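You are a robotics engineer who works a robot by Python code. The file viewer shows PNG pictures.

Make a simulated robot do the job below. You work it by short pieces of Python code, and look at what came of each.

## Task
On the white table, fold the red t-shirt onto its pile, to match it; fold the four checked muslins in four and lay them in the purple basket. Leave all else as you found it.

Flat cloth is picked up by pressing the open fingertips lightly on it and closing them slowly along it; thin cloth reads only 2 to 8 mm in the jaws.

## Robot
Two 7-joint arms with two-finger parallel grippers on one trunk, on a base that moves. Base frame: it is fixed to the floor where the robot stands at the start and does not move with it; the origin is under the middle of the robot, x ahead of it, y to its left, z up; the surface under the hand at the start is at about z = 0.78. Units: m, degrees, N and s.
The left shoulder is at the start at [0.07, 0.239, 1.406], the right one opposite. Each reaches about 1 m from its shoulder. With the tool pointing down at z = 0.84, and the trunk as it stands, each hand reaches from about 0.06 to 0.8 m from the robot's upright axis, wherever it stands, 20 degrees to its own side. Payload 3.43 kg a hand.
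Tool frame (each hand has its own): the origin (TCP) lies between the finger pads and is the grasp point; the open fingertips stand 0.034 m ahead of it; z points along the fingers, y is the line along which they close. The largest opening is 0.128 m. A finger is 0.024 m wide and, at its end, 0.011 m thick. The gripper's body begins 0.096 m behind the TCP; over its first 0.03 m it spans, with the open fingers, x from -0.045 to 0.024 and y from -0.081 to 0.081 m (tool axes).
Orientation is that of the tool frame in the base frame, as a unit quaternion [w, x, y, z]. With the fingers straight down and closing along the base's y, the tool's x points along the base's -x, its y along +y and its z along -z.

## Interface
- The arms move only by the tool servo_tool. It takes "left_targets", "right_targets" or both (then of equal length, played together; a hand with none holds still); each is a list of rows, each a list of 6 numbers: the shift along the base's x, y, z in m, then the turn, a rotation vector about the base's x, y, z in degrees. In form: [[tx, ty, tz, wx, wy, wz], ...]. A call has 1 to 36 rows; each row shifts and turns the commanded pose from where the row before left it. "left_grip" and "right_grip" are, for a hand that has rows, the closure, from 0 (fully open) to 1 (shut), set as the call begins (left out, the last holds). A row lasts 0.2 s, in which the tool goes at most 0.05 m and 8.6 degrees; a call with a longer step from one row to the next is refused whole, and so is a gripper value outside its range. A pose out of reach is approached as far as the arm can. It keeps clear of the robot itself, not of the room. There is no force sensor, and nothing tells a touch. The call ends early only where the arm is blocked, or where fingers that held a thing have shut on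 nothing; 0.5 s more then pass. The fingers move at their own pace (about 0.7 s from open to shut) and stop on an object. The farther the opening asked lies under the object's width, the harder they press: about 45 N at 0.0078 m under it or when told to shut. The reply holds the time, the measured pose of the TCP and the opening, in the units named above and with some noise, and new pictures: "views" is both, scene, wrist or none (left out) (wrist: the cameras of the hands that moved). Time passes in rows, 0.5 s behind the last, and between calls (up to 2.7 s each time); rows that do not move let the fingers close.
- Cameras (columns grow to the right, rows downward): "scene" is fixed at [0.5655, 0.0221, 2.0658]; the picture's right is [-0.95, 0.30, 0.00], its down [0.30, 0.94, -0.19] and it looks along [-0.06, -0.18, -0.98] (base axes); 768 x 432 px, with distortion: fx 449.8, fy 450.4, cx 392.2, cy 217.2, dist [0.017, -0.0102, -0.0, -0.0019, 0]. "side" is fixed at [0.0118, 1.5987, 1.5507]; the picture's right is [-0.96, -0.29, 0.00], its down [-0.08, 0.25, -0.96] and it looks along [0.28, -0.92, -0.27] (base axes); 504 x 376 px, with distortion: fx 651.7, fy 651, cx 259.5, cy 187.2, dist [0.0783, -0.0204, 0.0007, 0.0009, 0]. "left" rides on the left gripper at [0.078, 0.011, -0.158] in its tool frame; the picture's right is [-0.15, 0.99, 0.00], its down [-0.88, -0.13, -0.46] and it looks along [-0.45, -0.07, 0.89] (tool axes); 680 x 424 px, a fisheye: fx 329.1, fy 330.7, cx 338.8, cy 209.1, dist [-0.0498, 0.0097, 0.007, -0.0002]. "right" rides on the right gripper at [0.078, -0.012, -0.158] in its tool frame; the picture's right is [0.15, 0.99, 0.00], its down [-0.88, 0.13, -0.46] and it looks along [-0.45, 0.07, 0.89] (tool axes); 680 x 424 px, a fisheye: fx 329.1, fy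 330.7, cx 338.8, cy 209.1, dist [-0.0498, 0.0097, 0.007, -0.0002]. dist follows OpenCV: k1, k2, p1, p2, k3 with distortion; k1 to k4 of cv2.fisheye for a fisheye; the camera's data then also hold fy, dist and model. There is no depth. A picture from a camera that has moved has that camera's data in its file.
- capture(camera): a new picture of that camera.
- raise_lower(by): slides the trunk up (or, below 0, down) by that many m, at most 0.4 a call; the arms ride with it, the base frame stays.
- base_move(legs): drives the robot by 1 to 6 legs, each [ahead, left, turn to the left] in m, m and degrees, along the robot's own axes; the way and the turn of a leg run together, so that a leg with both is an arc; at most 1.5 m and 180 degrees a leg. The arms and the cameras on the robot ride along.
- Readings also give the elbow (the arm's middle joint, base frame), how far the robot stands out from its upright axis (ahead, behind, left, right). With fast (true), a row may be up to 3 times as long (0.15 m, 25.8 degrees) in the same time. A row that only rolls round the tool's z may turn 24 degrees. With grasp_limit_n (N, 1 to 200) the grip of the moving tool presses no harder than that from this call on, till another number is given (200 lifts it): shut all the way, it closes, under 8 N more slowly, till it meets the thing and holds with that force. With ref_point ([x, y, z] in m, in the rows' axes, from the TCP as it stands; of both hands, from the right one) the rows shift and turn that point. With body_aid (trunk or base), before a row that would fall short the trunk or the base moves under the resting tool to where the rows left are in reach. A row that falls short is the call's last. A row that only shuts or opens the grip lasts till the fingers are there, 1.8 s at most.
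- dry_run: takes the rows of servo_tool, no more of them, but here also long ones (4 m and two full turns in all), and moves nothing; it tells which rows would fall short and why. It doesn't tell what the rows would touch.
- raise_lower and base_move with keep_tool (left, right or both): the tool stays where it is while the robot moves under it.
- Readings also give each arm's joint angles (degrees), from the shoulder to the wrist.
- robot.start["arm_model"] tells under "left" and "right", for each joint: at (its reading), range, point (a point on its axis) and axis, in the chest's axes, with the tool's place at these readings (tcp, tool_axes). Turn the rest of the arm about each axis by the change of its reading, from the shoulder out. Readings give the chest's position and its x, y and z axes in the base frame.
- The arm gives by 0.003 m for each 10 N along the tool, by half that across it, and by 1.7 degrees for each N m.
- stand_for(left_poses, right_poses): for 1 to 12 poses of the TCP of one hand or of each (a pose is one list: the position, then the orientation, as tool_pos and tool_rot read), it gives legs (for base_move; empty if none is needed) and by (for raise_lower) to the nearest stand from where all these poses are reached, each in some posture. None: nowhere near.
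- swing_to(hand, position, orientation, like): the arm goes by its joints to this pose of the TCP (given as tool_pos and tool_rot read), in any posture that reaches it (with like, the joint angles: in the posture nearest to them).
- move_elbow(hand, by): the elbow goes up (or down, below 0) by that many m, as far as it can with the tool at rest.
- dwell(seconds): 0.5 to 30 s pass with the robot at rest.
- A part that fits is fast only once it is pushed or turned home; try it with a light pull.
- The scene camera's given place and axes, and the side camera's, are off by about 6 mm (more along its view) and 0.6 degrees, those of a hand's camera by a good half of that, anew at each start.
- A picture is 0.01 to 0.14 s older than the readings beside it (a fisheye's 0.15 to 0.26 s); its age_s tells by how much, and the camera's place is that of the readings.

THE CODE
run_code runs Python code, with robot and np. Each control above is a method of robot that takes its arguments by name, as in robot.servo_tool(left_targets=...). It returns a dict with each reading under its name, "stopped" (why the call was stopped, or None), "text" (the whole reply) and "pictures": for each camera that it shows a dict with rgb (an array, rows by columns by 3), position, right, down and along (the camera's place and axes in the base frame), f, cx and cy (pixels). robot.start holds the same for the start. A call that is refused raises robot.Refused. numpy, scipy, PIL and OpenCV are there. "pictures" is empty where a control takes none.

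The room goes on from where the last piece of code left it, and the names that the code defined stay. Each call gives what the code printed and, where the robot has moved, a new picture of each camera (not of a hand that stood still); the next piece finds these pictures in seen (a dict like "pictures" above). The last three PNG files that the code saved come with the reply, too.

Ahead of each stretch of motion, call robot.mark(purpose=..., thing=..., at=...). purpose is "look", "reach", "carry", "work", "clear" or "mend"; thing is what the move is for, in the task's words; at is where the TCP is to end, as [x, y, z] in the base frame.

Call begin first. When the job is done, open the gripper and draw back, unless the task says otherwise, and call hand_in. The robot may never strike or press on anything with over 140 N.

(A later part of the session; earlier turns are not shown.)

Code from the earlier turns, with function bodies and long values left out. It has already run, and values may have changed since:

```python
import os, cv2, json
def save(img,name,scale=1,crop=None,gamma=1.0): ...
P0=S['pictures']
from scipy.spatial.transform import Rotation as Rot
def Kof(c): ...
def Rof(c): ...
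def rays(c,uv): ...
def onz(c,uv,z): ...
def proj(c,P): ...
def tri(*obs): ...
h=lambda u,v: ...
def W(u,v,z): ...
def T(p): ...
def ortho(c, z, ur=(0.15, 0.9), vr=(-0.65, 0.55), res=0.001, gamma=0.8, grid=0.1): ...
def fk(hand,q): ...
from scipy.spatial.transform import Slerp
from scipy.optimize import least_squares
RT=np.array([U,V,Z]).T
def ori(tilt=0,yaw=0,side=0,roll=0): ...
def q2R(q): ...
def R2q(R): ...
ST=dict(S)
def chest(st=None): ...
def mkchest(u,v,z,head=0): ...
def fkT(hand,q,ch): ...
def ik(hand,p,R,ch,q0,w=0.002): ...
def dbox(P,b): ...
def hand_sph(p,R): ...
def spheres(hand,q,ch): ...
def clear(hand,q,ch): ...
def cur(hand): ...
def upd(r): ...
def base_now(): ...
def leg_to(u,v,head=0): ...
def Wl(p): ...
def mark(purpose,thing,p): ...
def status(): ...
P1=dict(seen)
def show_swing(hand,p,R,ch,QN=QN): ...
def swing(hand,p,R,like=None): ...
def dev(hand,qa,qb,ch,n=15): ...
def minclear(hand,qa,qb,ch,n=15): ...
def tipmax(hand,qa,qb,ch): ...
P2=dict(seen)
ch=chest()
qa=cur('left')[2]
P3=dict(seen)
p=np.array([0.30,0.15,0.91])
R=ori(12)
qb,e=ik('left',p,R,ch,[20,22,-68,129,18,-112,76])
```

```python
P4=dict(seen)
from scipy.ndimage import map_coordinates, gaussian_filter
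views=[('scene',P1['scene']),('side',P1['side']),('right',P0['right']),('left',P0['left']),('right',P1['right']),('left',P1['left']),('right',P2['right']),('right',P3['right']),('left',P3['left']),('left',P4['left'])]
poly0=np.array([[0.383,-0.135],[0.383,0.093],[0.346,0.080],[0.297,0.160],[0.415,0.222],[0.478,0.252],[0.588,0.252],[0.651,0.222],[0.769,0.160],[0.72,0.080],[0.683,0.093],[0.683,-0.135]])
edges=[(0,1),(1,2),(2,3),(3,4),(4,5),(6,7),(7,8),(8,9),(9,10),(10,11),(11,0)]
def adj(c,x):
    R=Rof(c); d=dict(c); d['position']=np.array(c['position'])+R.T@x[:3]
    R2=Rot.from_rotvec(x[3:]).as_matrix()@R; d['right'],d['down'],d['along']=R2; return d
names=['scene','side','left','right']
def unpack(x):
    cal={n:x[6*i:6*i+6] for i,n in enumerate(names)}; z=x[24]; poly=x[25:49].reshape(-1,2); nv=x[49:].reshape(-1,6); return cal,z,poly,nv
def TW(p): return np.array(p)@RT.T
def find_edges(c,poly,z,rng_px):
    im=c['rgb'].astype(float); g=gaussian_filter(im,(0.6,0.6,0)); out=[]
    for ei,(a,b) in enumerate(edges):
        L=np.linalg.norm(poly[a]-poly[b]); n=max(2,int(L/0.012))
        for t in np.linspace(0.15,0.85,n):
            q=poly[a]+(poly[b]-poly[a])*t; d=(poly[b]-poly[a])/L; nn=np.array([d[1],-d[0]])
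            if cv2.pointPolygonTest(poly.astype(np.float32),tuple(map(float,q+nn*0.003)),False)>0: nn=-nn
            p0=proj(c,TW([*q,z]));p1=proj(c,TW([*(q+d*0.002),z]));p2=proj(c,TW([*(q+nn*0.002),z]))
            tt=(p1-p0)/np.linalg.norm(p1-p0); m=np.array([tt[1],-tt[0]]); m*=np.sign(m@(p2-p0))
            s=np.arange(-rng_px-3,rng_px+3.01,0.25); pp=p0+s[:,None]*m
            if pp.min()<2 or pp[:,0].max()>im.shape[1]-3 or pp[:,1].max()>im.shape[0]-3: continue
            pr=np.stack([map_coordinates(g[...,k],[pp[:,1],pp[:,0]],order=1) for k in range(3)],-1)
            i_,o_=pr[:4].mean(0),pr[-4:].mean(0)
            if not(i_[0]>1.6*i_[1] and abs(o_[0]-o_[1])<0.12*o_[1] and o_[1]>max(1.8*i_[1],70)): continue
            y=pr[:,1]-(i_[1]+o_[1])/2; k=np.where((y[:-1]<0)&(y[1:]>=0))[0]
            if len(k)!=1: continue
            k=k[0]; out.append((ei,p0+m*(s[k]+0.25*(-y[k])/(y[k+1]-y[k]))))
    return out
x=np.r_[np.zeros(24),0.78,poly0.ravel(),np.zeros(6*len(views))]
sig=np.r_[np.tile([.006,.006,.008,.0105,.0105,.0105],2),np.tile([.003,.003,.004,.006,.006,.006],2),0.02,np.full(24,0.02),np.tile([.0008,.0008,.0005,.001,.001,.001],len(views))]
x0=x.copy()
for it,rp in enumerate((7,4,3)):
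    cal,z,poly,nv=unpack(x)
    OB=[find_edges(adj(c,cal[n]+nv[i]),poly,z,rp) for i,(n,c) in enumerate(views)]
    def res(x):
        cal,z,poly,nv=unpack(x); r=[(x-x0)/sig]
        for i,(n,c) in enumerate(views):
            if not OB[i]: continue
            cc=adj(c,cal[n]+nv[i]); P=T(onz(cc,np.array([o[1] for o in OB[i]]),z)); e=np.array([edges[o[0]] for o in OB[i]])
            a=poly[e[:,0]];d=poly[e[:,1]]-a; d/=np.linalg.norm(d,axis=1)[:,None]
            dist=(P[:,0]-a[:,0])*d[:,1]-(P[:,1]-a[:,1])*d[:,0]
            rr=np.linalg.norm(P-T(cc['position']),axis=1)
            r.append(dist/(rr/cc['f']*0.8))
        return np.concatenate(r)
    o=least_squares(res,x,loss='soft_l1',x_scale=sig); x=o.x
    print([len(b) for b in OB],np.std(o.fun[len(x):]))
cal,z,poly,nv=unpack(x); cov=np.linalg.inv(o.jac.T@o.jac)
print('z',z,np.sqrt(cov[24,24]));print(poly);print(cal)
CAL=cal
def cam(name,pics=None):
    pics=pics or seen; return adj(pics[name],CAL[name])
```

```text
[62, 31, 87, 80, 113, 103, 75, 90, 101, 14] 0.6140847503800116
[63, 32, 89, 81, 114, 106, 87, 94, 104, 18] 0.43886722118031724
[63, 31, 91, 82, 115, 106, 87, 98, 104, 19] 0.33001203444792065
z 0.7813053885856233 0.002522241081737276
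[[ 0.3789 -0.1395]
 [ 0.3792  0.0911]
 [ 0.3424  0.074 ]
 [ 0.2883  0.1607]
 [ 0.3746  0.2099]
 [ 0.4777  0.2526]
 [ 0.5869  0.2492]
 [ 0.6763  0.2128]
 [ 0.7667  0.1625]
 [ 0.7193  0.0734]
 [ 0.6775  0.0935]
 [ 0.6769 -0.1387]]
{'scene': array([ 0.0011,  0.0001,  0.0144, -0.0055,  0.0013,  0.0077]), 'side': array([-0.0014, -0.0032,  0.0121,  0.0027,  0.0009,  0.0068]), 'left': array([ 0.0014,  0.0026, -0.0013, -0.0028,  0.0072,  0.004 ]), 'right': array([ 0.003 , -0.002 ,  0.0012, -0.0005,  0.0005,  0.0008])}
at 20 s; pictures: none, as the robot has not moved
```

```python
CMD={}
def sync(*hands):
    for hd in hands or('left','right'):
        p,R,_=cur(hd); CMD[hd]=(p.copy(),R.copy())
sync()
def gv(w): return float(np.clip(1-w/0.128,0,1))
def _path(start,wps):
    Ps=[start[0]];Rs=[start[1]]
    for w in wps:
        Ps.append(np.array(w[0],float) if w[0] is not None else Ps[-1]); Rs.append(w[1] if len(w)>1 and w[1] is not None else Rs[-1])
    return np.array(Ps),Rs
def plan(left=None,right=None,v=0.18,wv=35,smooth=True,n=None):
    """way-points (p,R) in the table frame, the same count for both hands -> poses per row"""
    H={k:_path(CMD[k],w) for k,w in(('left',left),('right',right)) if w}
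    m=len(next(iter(H.values()))[0]); assert all(len(a[0])==m for a in H.values())
    vs=np.broadcast_to(v,(m-1,))
    dt=np.array([max(1e-3,*[max(np.linalg.norm(P[i+1]-P[i])/vs[i],np.degrees(Rot.from_matrix(R[i+1]@R[i].T).magnitude())/wv) for P,R in H.values()]) for i in range(m-1)])
    tk=np.r_[0,np.cumsum(dt)]; Tt=tk[-1]
    e=min(0.3,Tt/2) if smooth else 0
    N=n or max(1,int(np.ceil((Tt+e)/0.2)))
    ts=np.linspace(0,Tt+e,N+1)[1:]
    if e>0: s=np.where(ts<e,ts**2/(2*e),np.where(ts>Tt,Tt-(Tt+e-ts)**2/(2*e),ts-e/2))
    else: s=ts
    s=np.clip(s,0,Tt); s[-1]=Tt
    out={}
    for k,(P,R) in H.items():
        sl=Slerp(tk,Rot.from_matrix(np.array(R)))
        out[k]=[(np.array([np.interp(t,tk,P[:,j]) for j in range(3)]),sl(t).as_matrix()) for t in s]
    return out
def rows_of(k,poses,start=None):
    p0,R0_=start or CMD[k]; rows=[]
    for p,R in poses:
        rows.append([float(a) for a in np.r_[RT@(p-p0),np.degrees(RT@Rot.from_matrix(R@R0_.T).as_rotvec())]]); p0,R0_=p,R
    return rows
def predict(pl,ch=None,show=True):
    ch=ch or chest(); out={}
    for k,poses in pl.items():
        q=cur(k)[2]; mc={}; me=0
        for p,R in poses:
            q,e=ik(k,p,R,ch,q); me=max(me,e)
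            for a,b in clear(k,q,ch).items(): mc[a]=min(mc.get(a,9),b)
        out[k]=mc
        if show: print(k,len(poses),'rows; ik err',round(me,4),'end q',q.round(),'elb',fkT(k,q,ch)[2][3].round(2),{a:b for a,b in mc.items() if b<0.06})
    return out
def dry(pl):
    kw={k+'_targets':rows_of(k,p)[:36] for k,p in pl.items()}
    t=robot.dry_run(**kw)['text']; return t
def run(pl,lg=None,rg=None,views=None,quiet=False,**extra):
    N=len(next(iter(pl.values()))); r=None
    for i in range(0,N,36):
        kw={k+'_targets':rows_of(k,p[i:i+36]) for k,p in pl.items()}
        if i==0:
            if lg is not None: kw['left_grip']=gv(lg)
            if rg is not None: kw['right_grip']=gv(rg)
        if views: kw['views']=views
        r=upd(robot.servo_tool(**kw,**extra))
        bad=False
        for k,p in pl.items():
            CMD[k]=p[i:i+36][-1]
            if np.linalg.norm(cur(k)[0]-CMD[k][0])>0.012: bad=True
        if r.get('stopped') or bad:
            print(r['text']); sync(*pl.keys()); status(); raise RuntimeError('move did not finish')
    if not quiet:
        for k in pl: print(k,cur(k)[0].round(4),'err mm',((cur(k)[0]-CMD[k][0])*1000).round(1),'deg',round(np.degrees(Rot.from_matrix(cur(k)[1]@CMD[k][1].T).magnitude()),1),'w',ST[k+'_width'],'q',cur(k)[2].round(),'elb',T(ST[k+'_elbow']).round(2))
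    return r
def go(left=None,right=None,lg=None,rg=None,v=0.18,wv=35,n=None,views=None,check=True,quiet=False,smooth=True,**extra):
    pl=plan(left,right,v,wv,smooth,n)
    if check:
        t=dry(pl)
        if 'fall short' in t and 'would fall short: no' not in t: print('DRY:',t); raise RuntimeError('dry run')
    return run(pl,lg,rg,views,quiet,**extra)
pl=plan(left=[([0.322,0.150,0.84],ori(0)),([0.322,0.150,0.813],)],right=[([0.392,-0.109,0.84],ori(0)),([0.392,-0.109,0.813],)],v=[0.15,0.04])
predict(pl);print(dry(pl))
```

```text
left 9 rows; ik err 0.0 end q [  18.   20.  -64.  111.   25. -100.   67.] elb [0.18 0.46 1.02] {'tray': 0.058}
right 9 rows; ik err 0.0 end q [   2.   16.  -21.  109.   16. -105.   26.] elb [ 0.09 -0.24  0.99] {}
every row is in reach
at 20 s; pictures: scene, side
```

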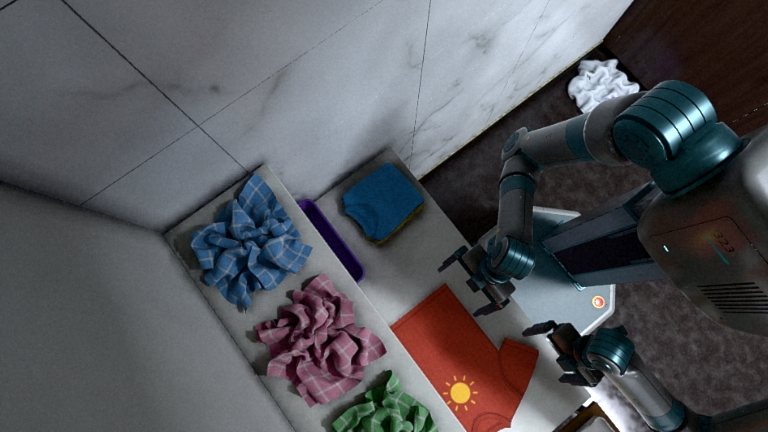

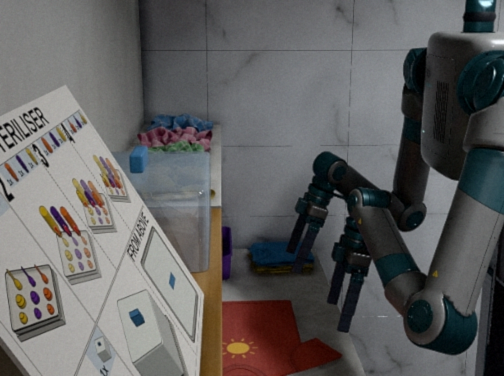

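```python
mark('reach','red t-shirt',[0.392,-0.109,0.813])
r=run(pl,lg=0.045,rg=0.045); print(r['text'])
```

```text
left [0.322  0.1505 0.8163] err mm [-0.   0.5  3.3] deg 0.2 w 0.045 q [  17.   19.  -63.  112.   25. -101.   67.] elb [0.18 0.45 1.02]
right [ 0.3918 -0.1087  0.8163] err mm [-0.2  0.3  3.3] deg 0.4 w 0.0446 q [   2.   16.  -21.  110.   16. -105.   26.] elb [ 0.09 -0.25  0.99]
time_s: 21.9
left_tool_pos: [0.2493, 0.2533, 0.8163]
left_tool_rot: [0.0, -0.178, 0.984, -0.001]
left_width: 0.045
left_joint angles: [17.4, 19.4, -63.0, 111.7, 24.8, -101.2, 67.2]
left_elbow: [0.008, 0.488, 1.016]
right_tool_pos: [0.4051, 0.0347, 0.8163]
right_tool_rot: [0.003, -0.178, 0.984, -0.001]
right_width: 0.0446
right_joint angles: [2.2, 16.0, -21.3, 110.1, 15.9, -105.4, 25.8]
right_elbow: [0.167, -0.2, 0.992]
left joints allow a turn about the tool's z of: [300.0, -140.0]
right joints allow a turn about the tool's z of: [90.0, -280.0]
trunk travel left (down, up): [-0.886, 0.054]
robot x, y, heading: [-0.0592, 0.0839, 20.5]
stands out: [0.47, 0.3, 0.43, 0.42]
chest position: [-0.0618, 0.0841, 1.4056]
chest axes: [[0.9369, 0.3496, -0.0009], [-0.3496, 0.9369, -0.0001], [0.0008, 0.0004, 1.0]]
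at 22 s; pictures: scene, right, left, side
```

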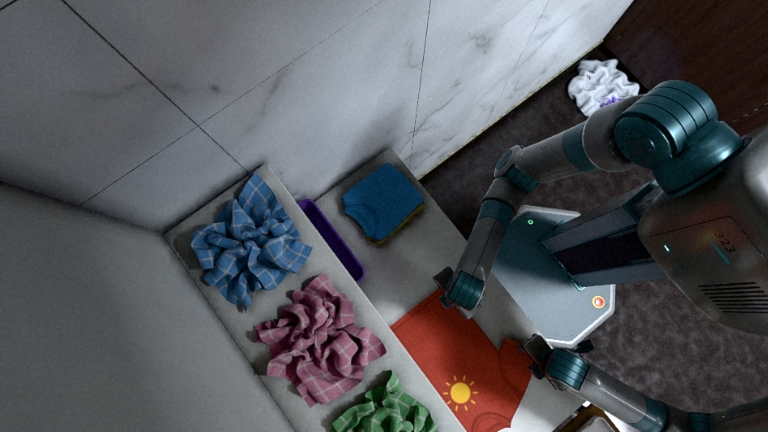

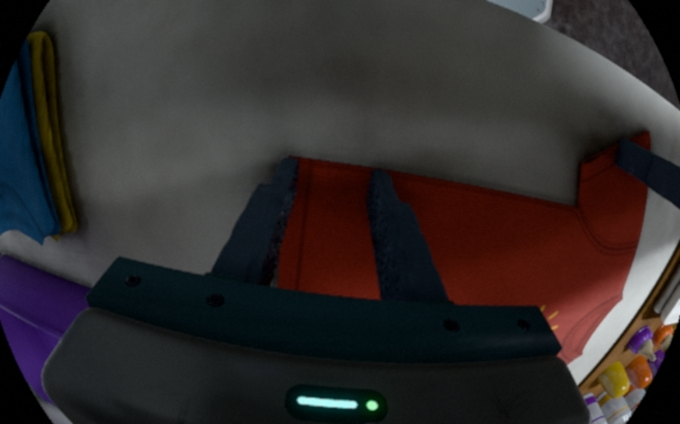

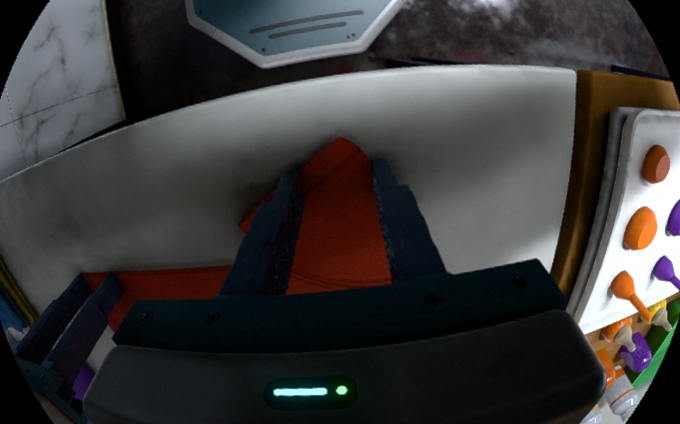

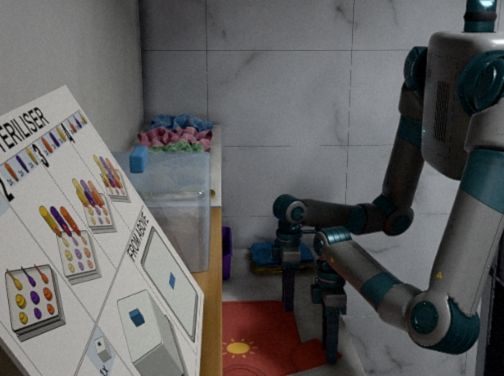

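```python
ZC=0.8165
mark('work','red t-shirt',[0.392,-0.109,0.8148])
def hold_rows(hands,dz=0,n=1):
    return {k:[(CMD[k][0]+np.array([0,0,dz]),CMD[k][1]) for i in range(n)] for k in hands}
r=run(hold_rows(('left','right'),0.0015,5),lg=0,rg=0,grasp_limit_n=7.5); print(ST['time_s'])
```

```text
left [0.3223 0.1495 0.8165] err mm [ 0.3 -0.5  2. ] deg 0.4 w 0.0192 q [  17.   19.  -63.  112.   25. -101.   67.] elb [0.18 0.45 1.01]
right [ 0.3924 -0.1092  0.8165] err mm [ 0.4 -0.2  2. ] deg 0.3 w 0.0184 q [   2.   16.  -21.  110.   16. -106.   26.] elb [ 0.09 -0.25  0.99]
23.9
at 24 s; pictures: scene, right, left, side
```

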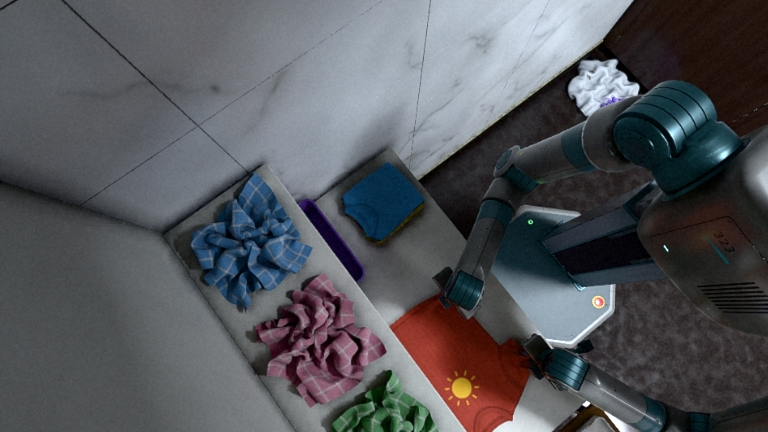

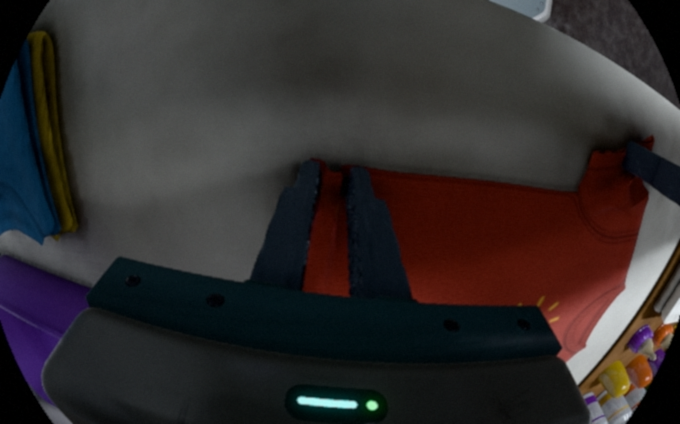

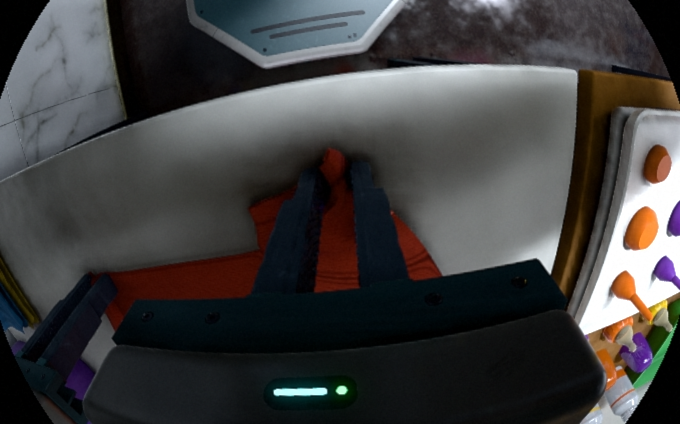

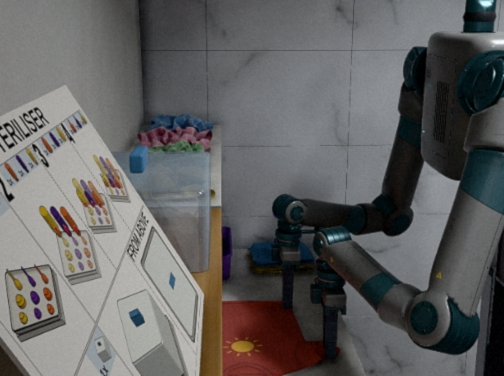

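```python
r=run(hold_rows(('left','right'),0.001,3),lg=0,rg=0,grasp_limit_n=30,views='wrist'); print(ST['time_s'])
def pics(*names):
    return {n:robot.capture(camera=n)['pictures'][n] for n in names}
def top(name,z=0.783,ur=(0.24,0.82),vr=(-0.3,0.36),res=0.001,gamma=0.6,grid=0.05,src=None):
    src=src or pics(name)
    return ortho(cam(name,src),z,ur,vr,res,gamma,grid)
save(np.hstack([top('scene'),top('right')]),'o.png')
```

```text
left [0.3225 0.1496 0.8167] err mm [ 0.5 -0.4  1.2] deg 0.3 w 0.0038 q [  18.   20.  -64.  112.   25. -101.   68.] elb [0.18 0.46 1.02]
right [ 0.3923 -0.1082  0.8168] err mm [0.3 0.8 1.3] deg 0.4 w 0.0034 q [   2.   16.  -21.  110.   16. -105.   26.] elb [ 0.09 -0.25  0.99]
26.0
at 26 s; pictures: scene, right, left, side, o.png
```

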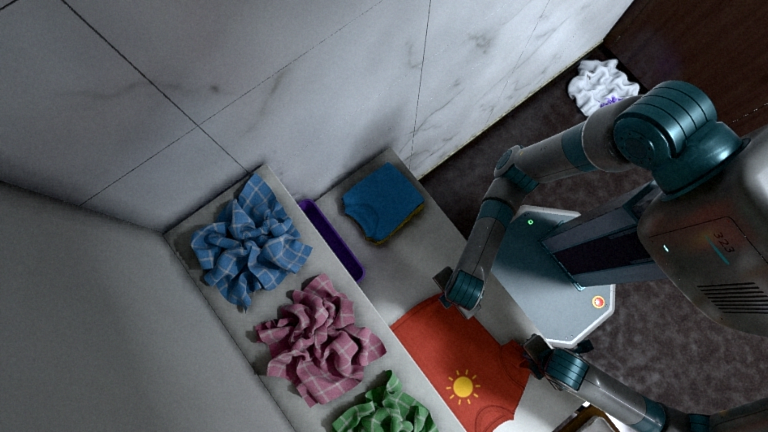

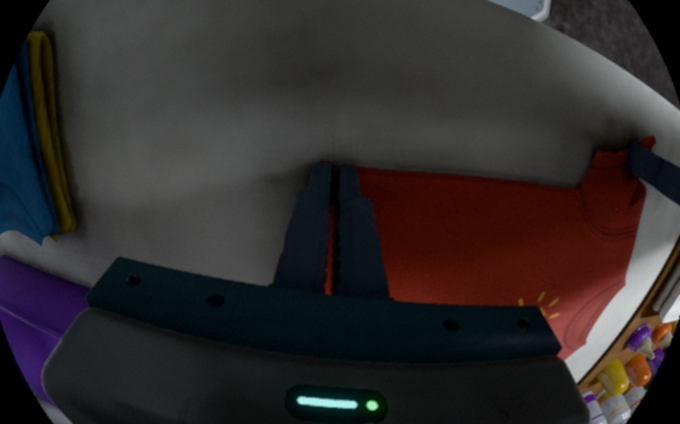

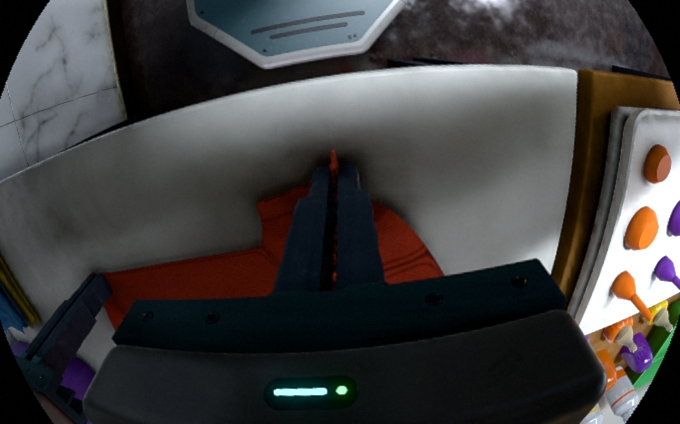

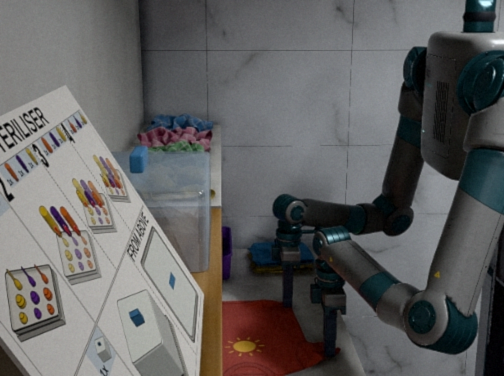

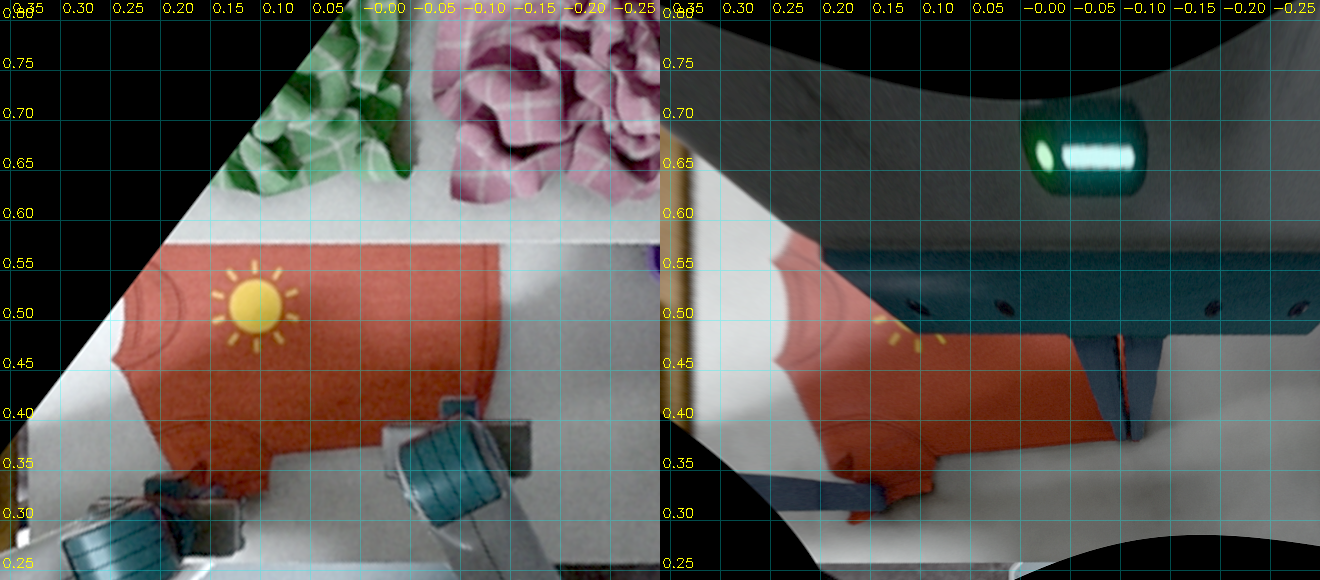

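```python
ZT=0.7825
def tip(u,v,hgt,R): return (np.array([u,v,ZT+hgt])-0.034*R[:,2],R)
def arc(a,b,H,R1,R2,h0=0.0,h1=0.012,n=6):
    sl=Slerp([0,1],Rot.from_matrix(np.array([R1,R2]))); o=[]
    for t in np.linspace(0,1,n+1)[1:]:
        s=(1-np.cos(np.pi*t))/2; s=0.7*s+0.3*t
        q=np.array(a)+(np.array(b)-np.array(a))*s
        o.append(tip(q[0],q[1],h0+(h1-h0)*t+H*np.sin(np.pi*t),sl(s).as_matrix()))
    return o
pl=plan(left=arc((0.322,0.15),(0.514,0.15),0.075,ori(0),ori(-22),h1=0.016),right=arc((0.392,-0.109),(0.458,-0.109),0.028,ori(0),ori(-22),h1=0.014),v=0.10)
predict(pl);t=dry(pl);print(t)
if 'every row' in t:
    mark('work','red t-shirt',pl['left'][-1][0])
    run(pl)
    save(np.hstack([top('scene'),top('right')]),'o.png')
```

```text
left 16 rows; ik err 0.0 end q [  43.    4.  -53.   57.   49. -102.   40.] elb [0.34 0.35 1.1 ] {'shelf': -0.009, 'tray': 0.049}
right 16 rows; ik err 0.0 end q [  27.   17.  -33.   80.   39. -114.   30.] elb [ 0.25 -0.25  1.05] {'shelf': 0.037}
every row is in reach
left [0.5274 0.15   0.8306] err mm [ 0.6 -0.   0.6] deg 0.2 w 0.0038 q [ 49.   8. -68.  59.  64. -95.  46.] elb [0.37 0.37 1.13]
right [ 0.471  -0.1087  0.8279] err mm [ 0.2  0.3 -0.1] deg 0.2 w 0.0034 q [  29.   21.  -40.   81.   46. -110.   35.] elb [ 0.26 -0.28  1.06]
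at 30 s; pictures: scene, right, left, side, o.png
```

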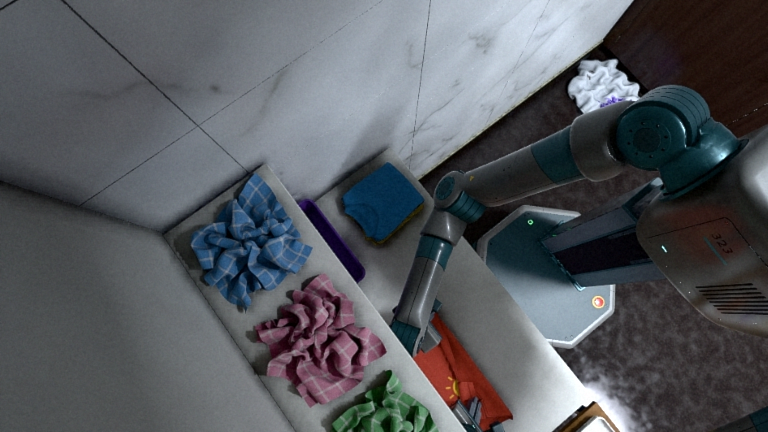

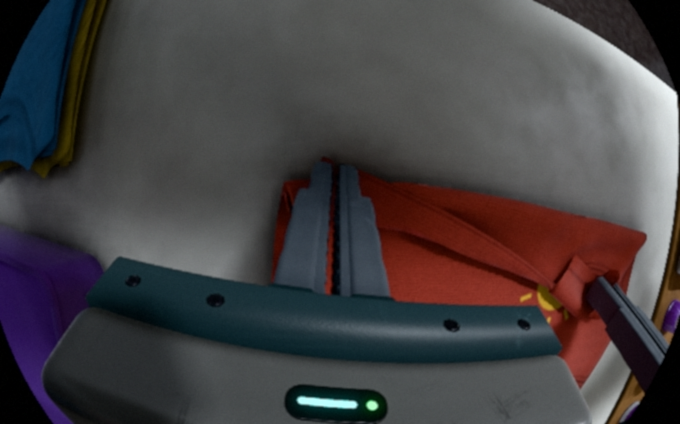

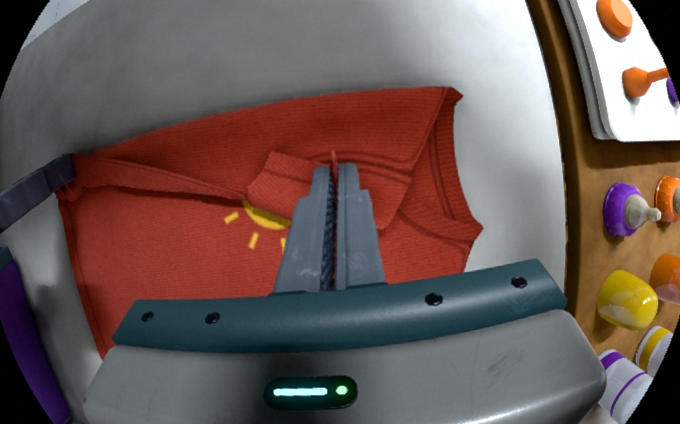

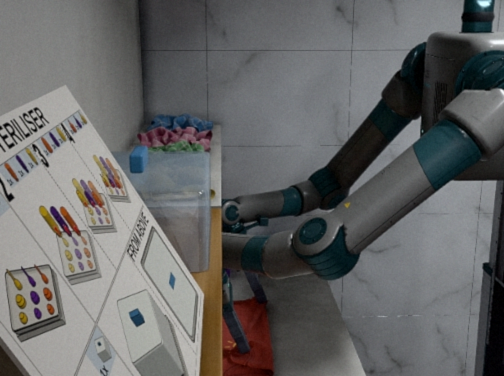

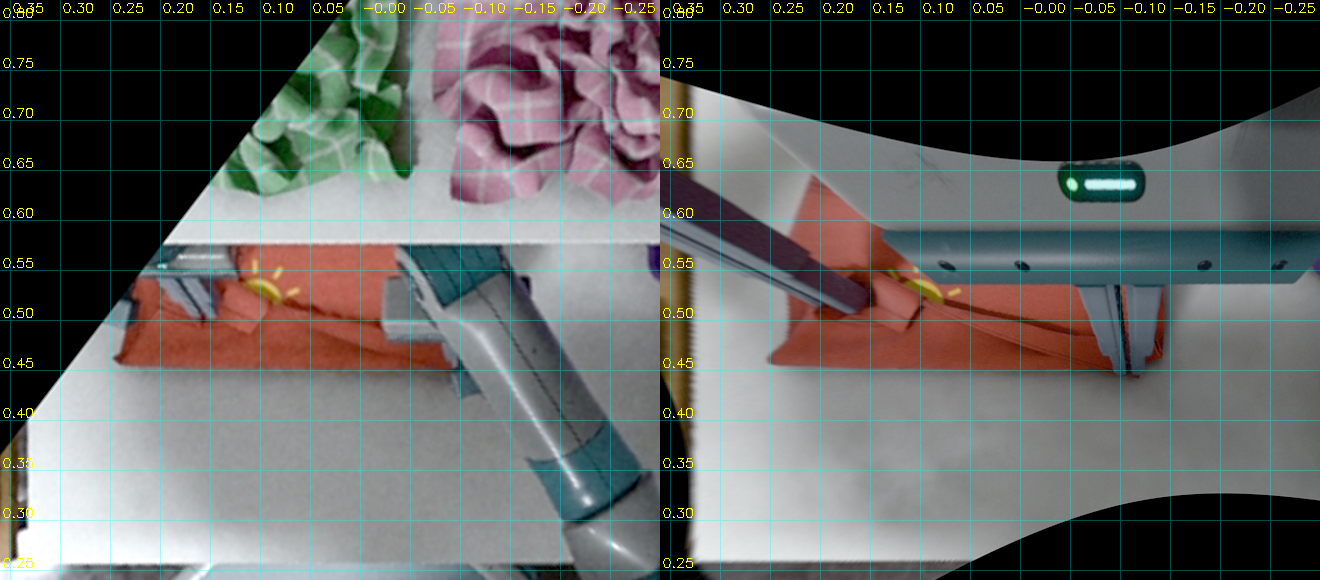

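```python
C=pics('left','right','side','scene')
save(C['left']['rgb'],'l.png',3,crop=(30,50,520,370),gamma=0.7)
save(C['side']['rgb'],'d.png',4,crop=(190,100,504,376),gamma=0.7)
print(T(onz(cam('left',C),[(450,88),(385,228),(482,228),(462,97),(270,152),(247,198),(200,125),(300,100)],0.79)))
for k in('left','right'):
    p,R,pts,_=fkT(k,cur(k)[2],chest()); print(k,pts.round(3)); print(proj(cam('side',C),TW(pts)).round())
# shelf front face from hand pictures
save(P2['right']['rgb'],'r.png',2,gamma=0.6)
```

```text
[[0.4617 0.2354 0.79  ]
 [0.5518 0.1767 0.79  ]
 [0.5611 0.2459 0.79  ]
 [0.4688 0.2432 0.79  ]
 [0.4909 0.106  0.79  ]
 [0.5198 0.0851 0.79  ]
 [0.4612 0.0539 0.79  ]
 [0.4584 0.131  0.79  ]]
left [[0.042 0.263 1.406]
 [0.042 0.339 1.406]
 [0.137 0.358 1.322]
 [0.371 0.372 1.132]
 [0.459 0.314 1.091]
 [0.613 0.15  1.052]
 [0.593 0.15  1.001]]
[[499.  86.]
 [517.  91.]
 [463. 140.]
 [329. 245.]
 [278. 254.]
 [200. 245.]
 [210. 267.]]
right [[ 0.042 -0.064  1.405]
 [ 0.042 -0.14   1.405]
 [ 0.101 -0.187  1.301]
 [ 0.263 -0.276  1.062]
 [ 0.364 -0.233  1.04 ]
 [ 0.556 -0.109  1.049]
 [ 0.536 -0.109  0.998]]
[[441.  70.]
 [431.  67.]
 [400. 106.]
 [329. 186.]
 [295. 199.]
 [225. 210.]
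 [233. 228.]]
at 30 s; pictures: l.png, d.png, r.png
```

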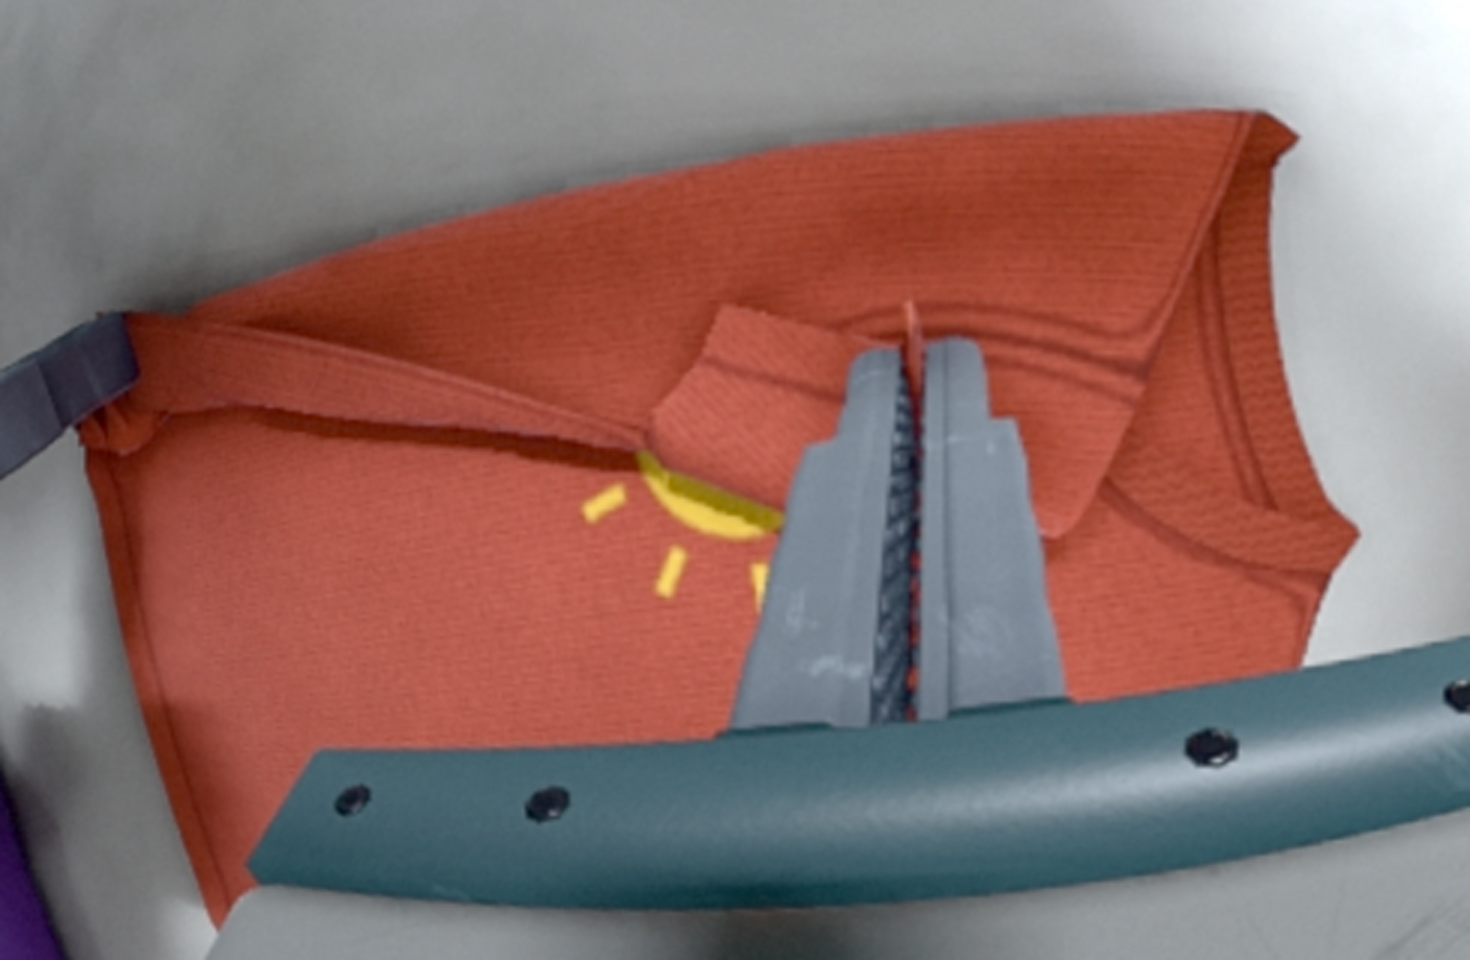

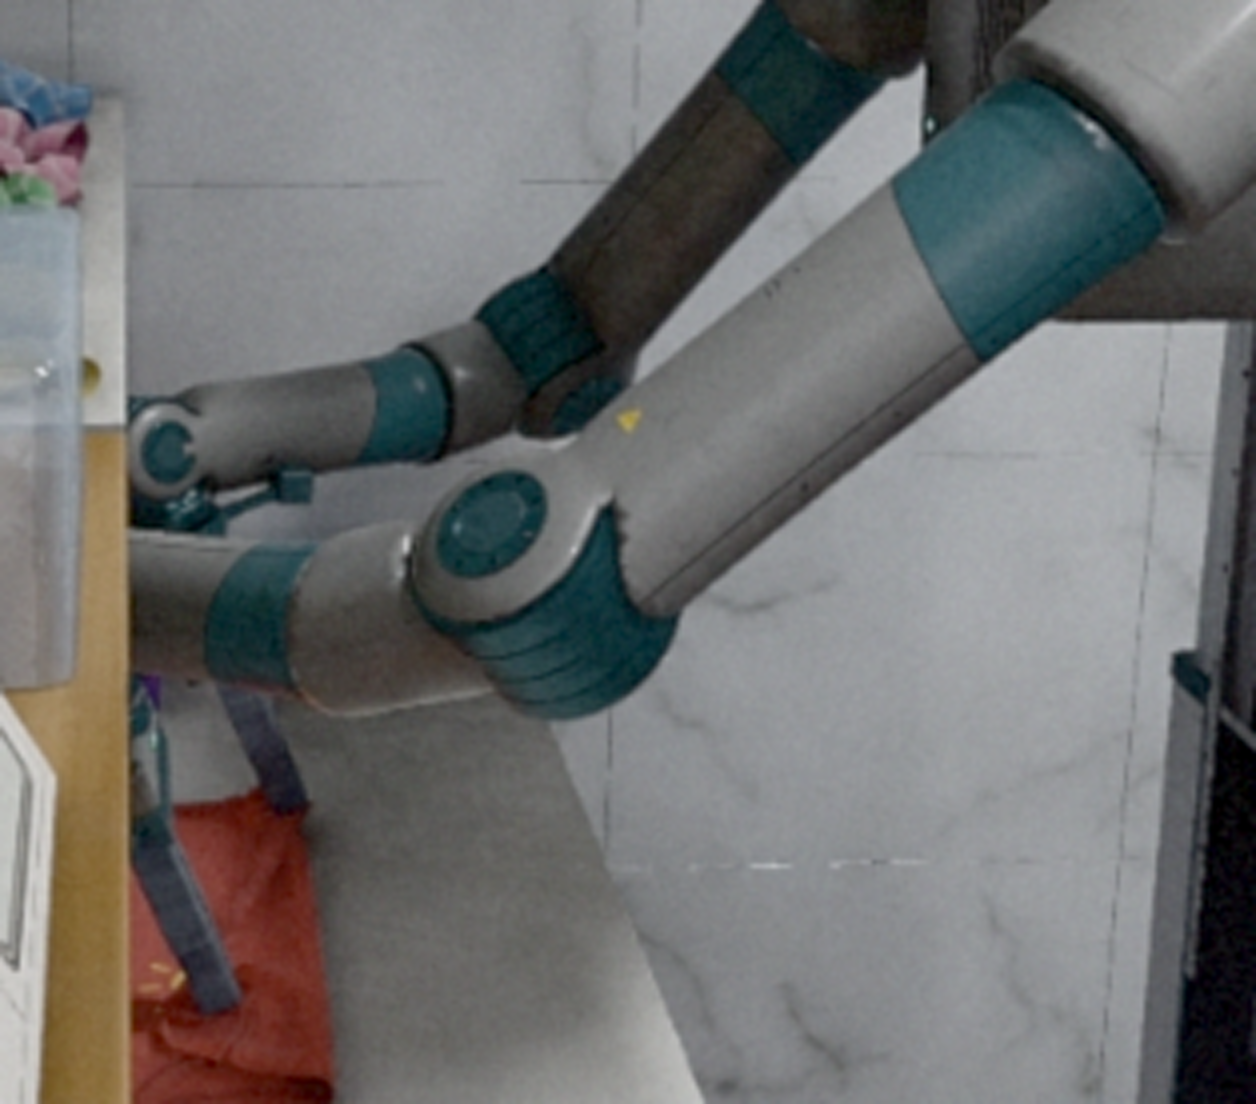

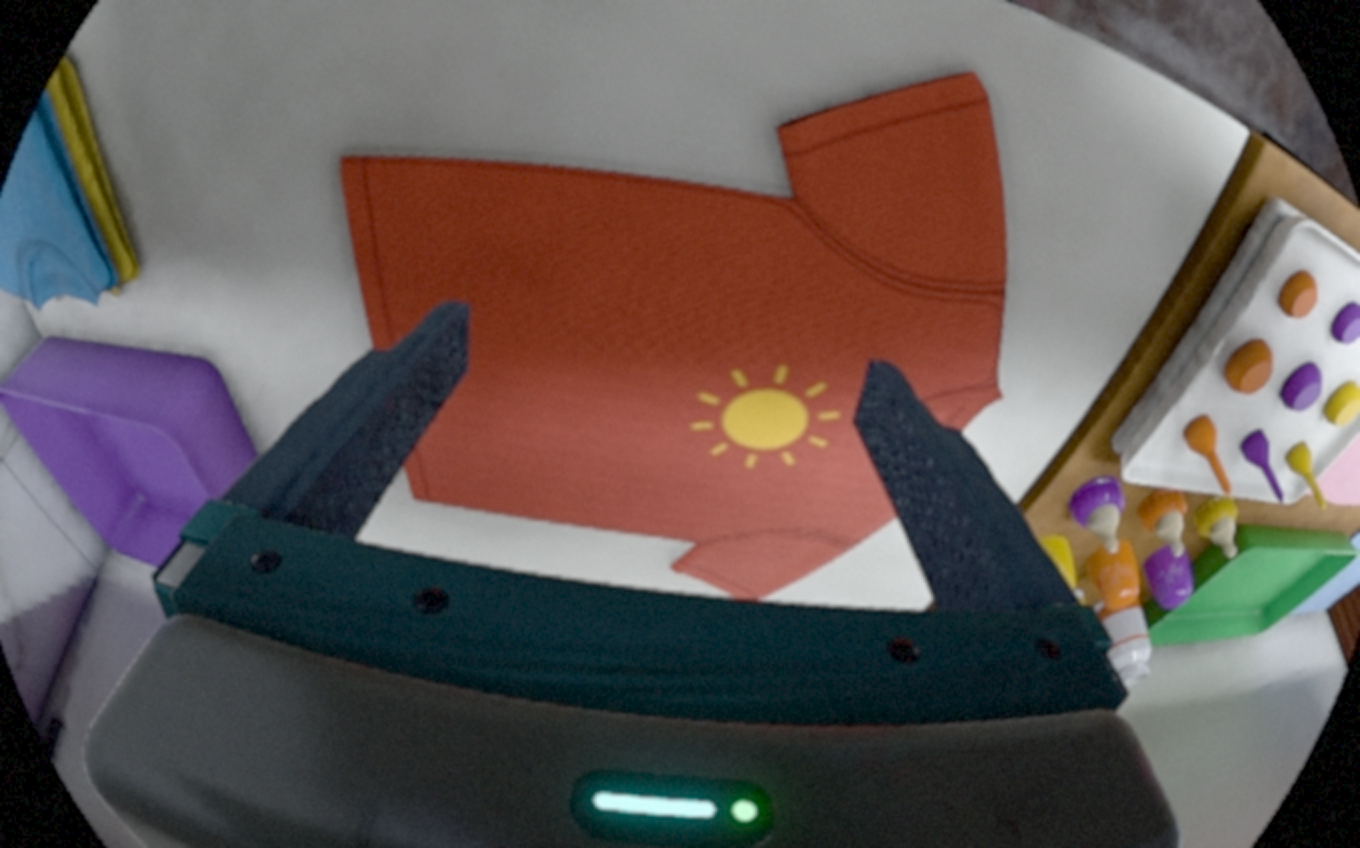

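```python
def hand_sph(p,R):
    L=[]
    for y in(-0.06,-0.03,0,0.03,0.06):
        for x in(-0.023,0.002): L.append((p+R@np.array([x,y,-0.115]),0.023))
    L.append((p+R@np.array([0.082,0,-0.165]),0.028))
    L.append((p+R@np.array([0,0,-0.16]),0.045));L.append((p+R@np.array([0,0,-0.236]),0.056))
    return L
def spheres(hand,q,ch):
    p,R,pts,axs=fkT(hand,q,ch); L=hand_sph(p,R)
    for t in np.linspace(0.2,0.9,6): L.append((pts[1]+(pts[3]-pts[1])*t,0.06))
    L.append((pts[3],0.072))
    for t in np.linspace(0,1,6): L.append((pts[4]+(pts[5]-pts[4])*t,0.047))
    return np.array([a for a,b in L]),np.array([b for a,b in L])
def go(left=None,right=None,lg=None,rg=None,v=0.18,wv=35,n=None,views=None,quiet=False,smooth=True,minc=0.012,**extra):
    pl=plan(left,right,v,wv,smooth,n)
    mc=predict(pl,show=False)
    low={(k,a):b for k in mc for a,b in mc[k].items() if b<0.04}
    if low: print('clearance',low)
    if low and min(low.values())<minc: raise RuntimeError('too close; nothing moved')
    t=dry(pl)
    if 'every row' not in t: print('DRY:',t); raise RuntimeError('dry run; nothing moved')
    return run(pl,lg,rg,views,quiet,**extra)
mark('mend','red t-shirt',[0.318,0.15,0.8165])
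L=[tip(0.47,0.15,0.05,ori(-10)),tip(0.42,0.15,0.085,ori(0)),tip(0.365,0.15,0.06,ori(5)),tip(0.325,0.15,0.02,ori(3)),tip(0.312,0.15,0.0,ori(0))]
Rr=[tip(0.445,-0.109,0.03,ori(-10)),tip(0.425,-0.109,0.04,ori(0)),tip(0.40,-0.109,0.03,ori(5)),tip(0.385,-0.109,0.012,ori(3)),tip(0.380,-0.109,0.0,ori(0))]
go(left=L,right=Rr,v=0.12)
r=run(hold_rows(('left','right'),0.0,2),lg=0.045,rg=0.045)
save(np.hstack([top('scene'),top('right')]),'o.png')
```

```text
clearance {('left', 'shelf'): 0.027}
left [0.313  0.1508 0.8171] err mm [1.  0.8 0.6] deg 0.2 w 0.0036 q [ 30.  24. -80. 113.  33. -94.  82.] elb [0.25 0.48 1.06]
right [ 0.3809 -0.1088  0.8169] err mm [0.9 0.2 0.4] deg 0.3 w 0.0034 q [ 15.  35. -49. 112.  34. -94.  52.] elb [ 0.16 -0.36  1.06]
left [0.3126 0.1512 0.8168] err mm [0.6 1.2 0.3] deg 0.2 w 0.0452 q [ 30.  24. -80. 113.  34. -94.  82.] elb [0.25 0.48 1.06]
right [ 0.3806 -0.1088  0.8169] err mm [0.6 0.2 0.4] deg 0.2 w 0.045 q [ 15.  35. -49. 112.  34. -94.  52.] elb [ 0.16 -0.36  1.06]
at 34 s; pictures: scene, right, left, side, o.png
```

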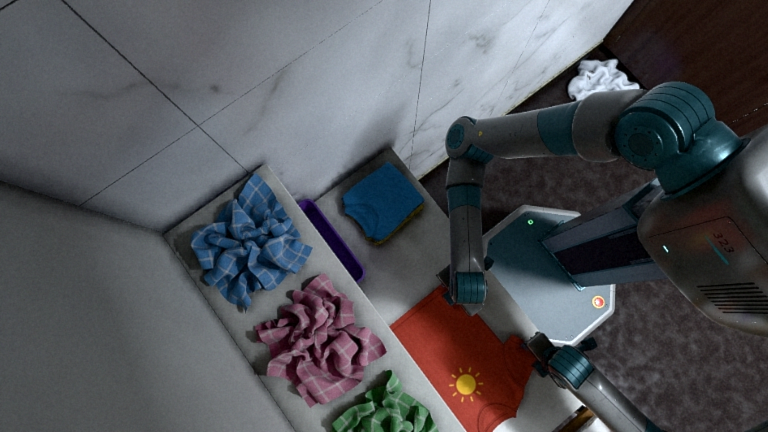

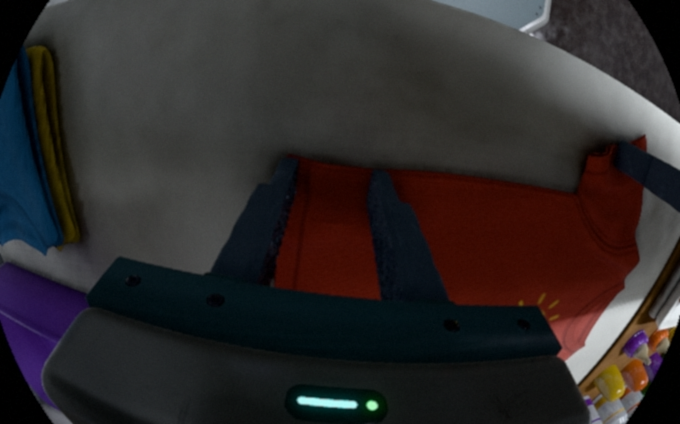

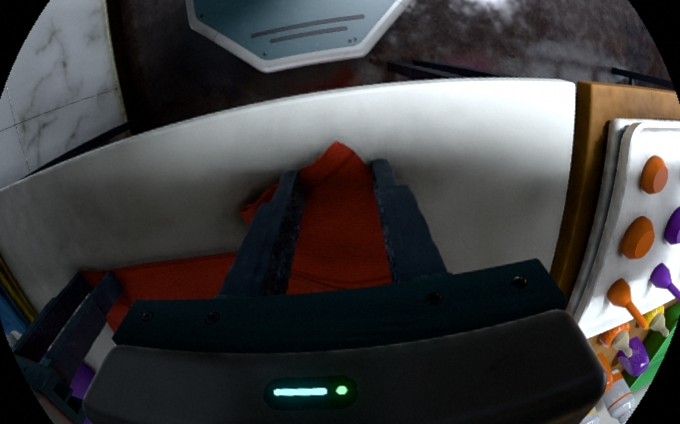

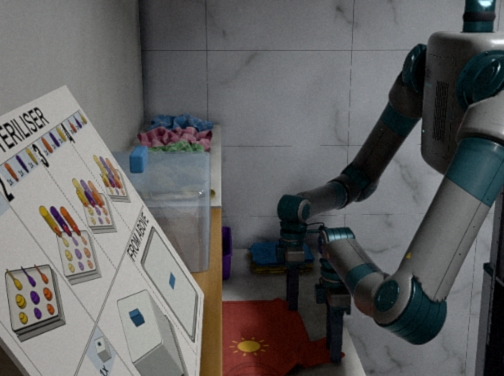

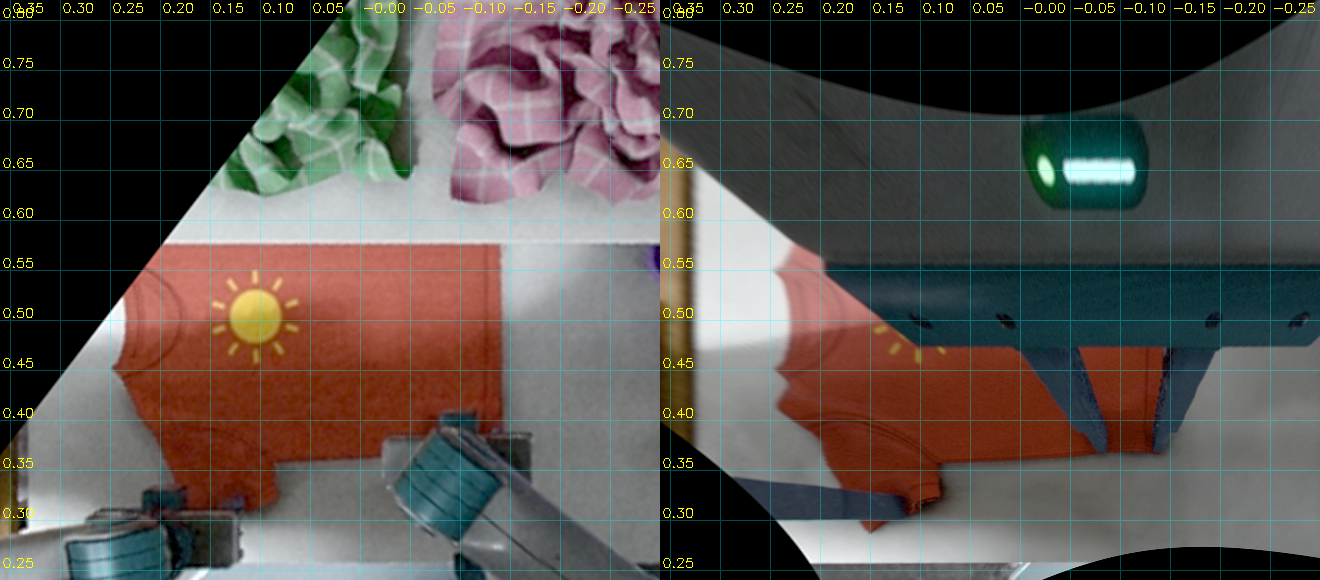

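```python
RL=ori(0,0,0,-90);RR=ori(0,0,0,90)
mark('reach','red t-shirt',[0.433,-0.115,0.85])
go(left=[tip(0.315,0.152,0.04,ori(0,0,0,-10)),tip(0.419,0.205,0.04,RL)],right=[tip(0.385,-0.109,0.04,ori(0,0,0,10)),tip(0.433,-0.115,0.04,RR)],wv=40,v=0.15)
save(np.hstack([top('left'),top('right')]),'o.png')
```

```text
left [0.4191 0.2059 0.8566] err mm [0.1 0.9 0.1] deg 0.3 w 0.0452 q [ 55.  30. -97. 108.  53. -78.  -6.] elb [0.36 0.53 1.18]
right [ 0.4346 -0.115   0.8555] err mm [ 1.6  0.  -1. ] deg 0.4 w 0.045 q [ 36.  41. -68. 109.  48. -86. -29.] elb [ 0.25 -0.4   1.14]
at 37 s; pictures: scene, right, left, side, o.png
```

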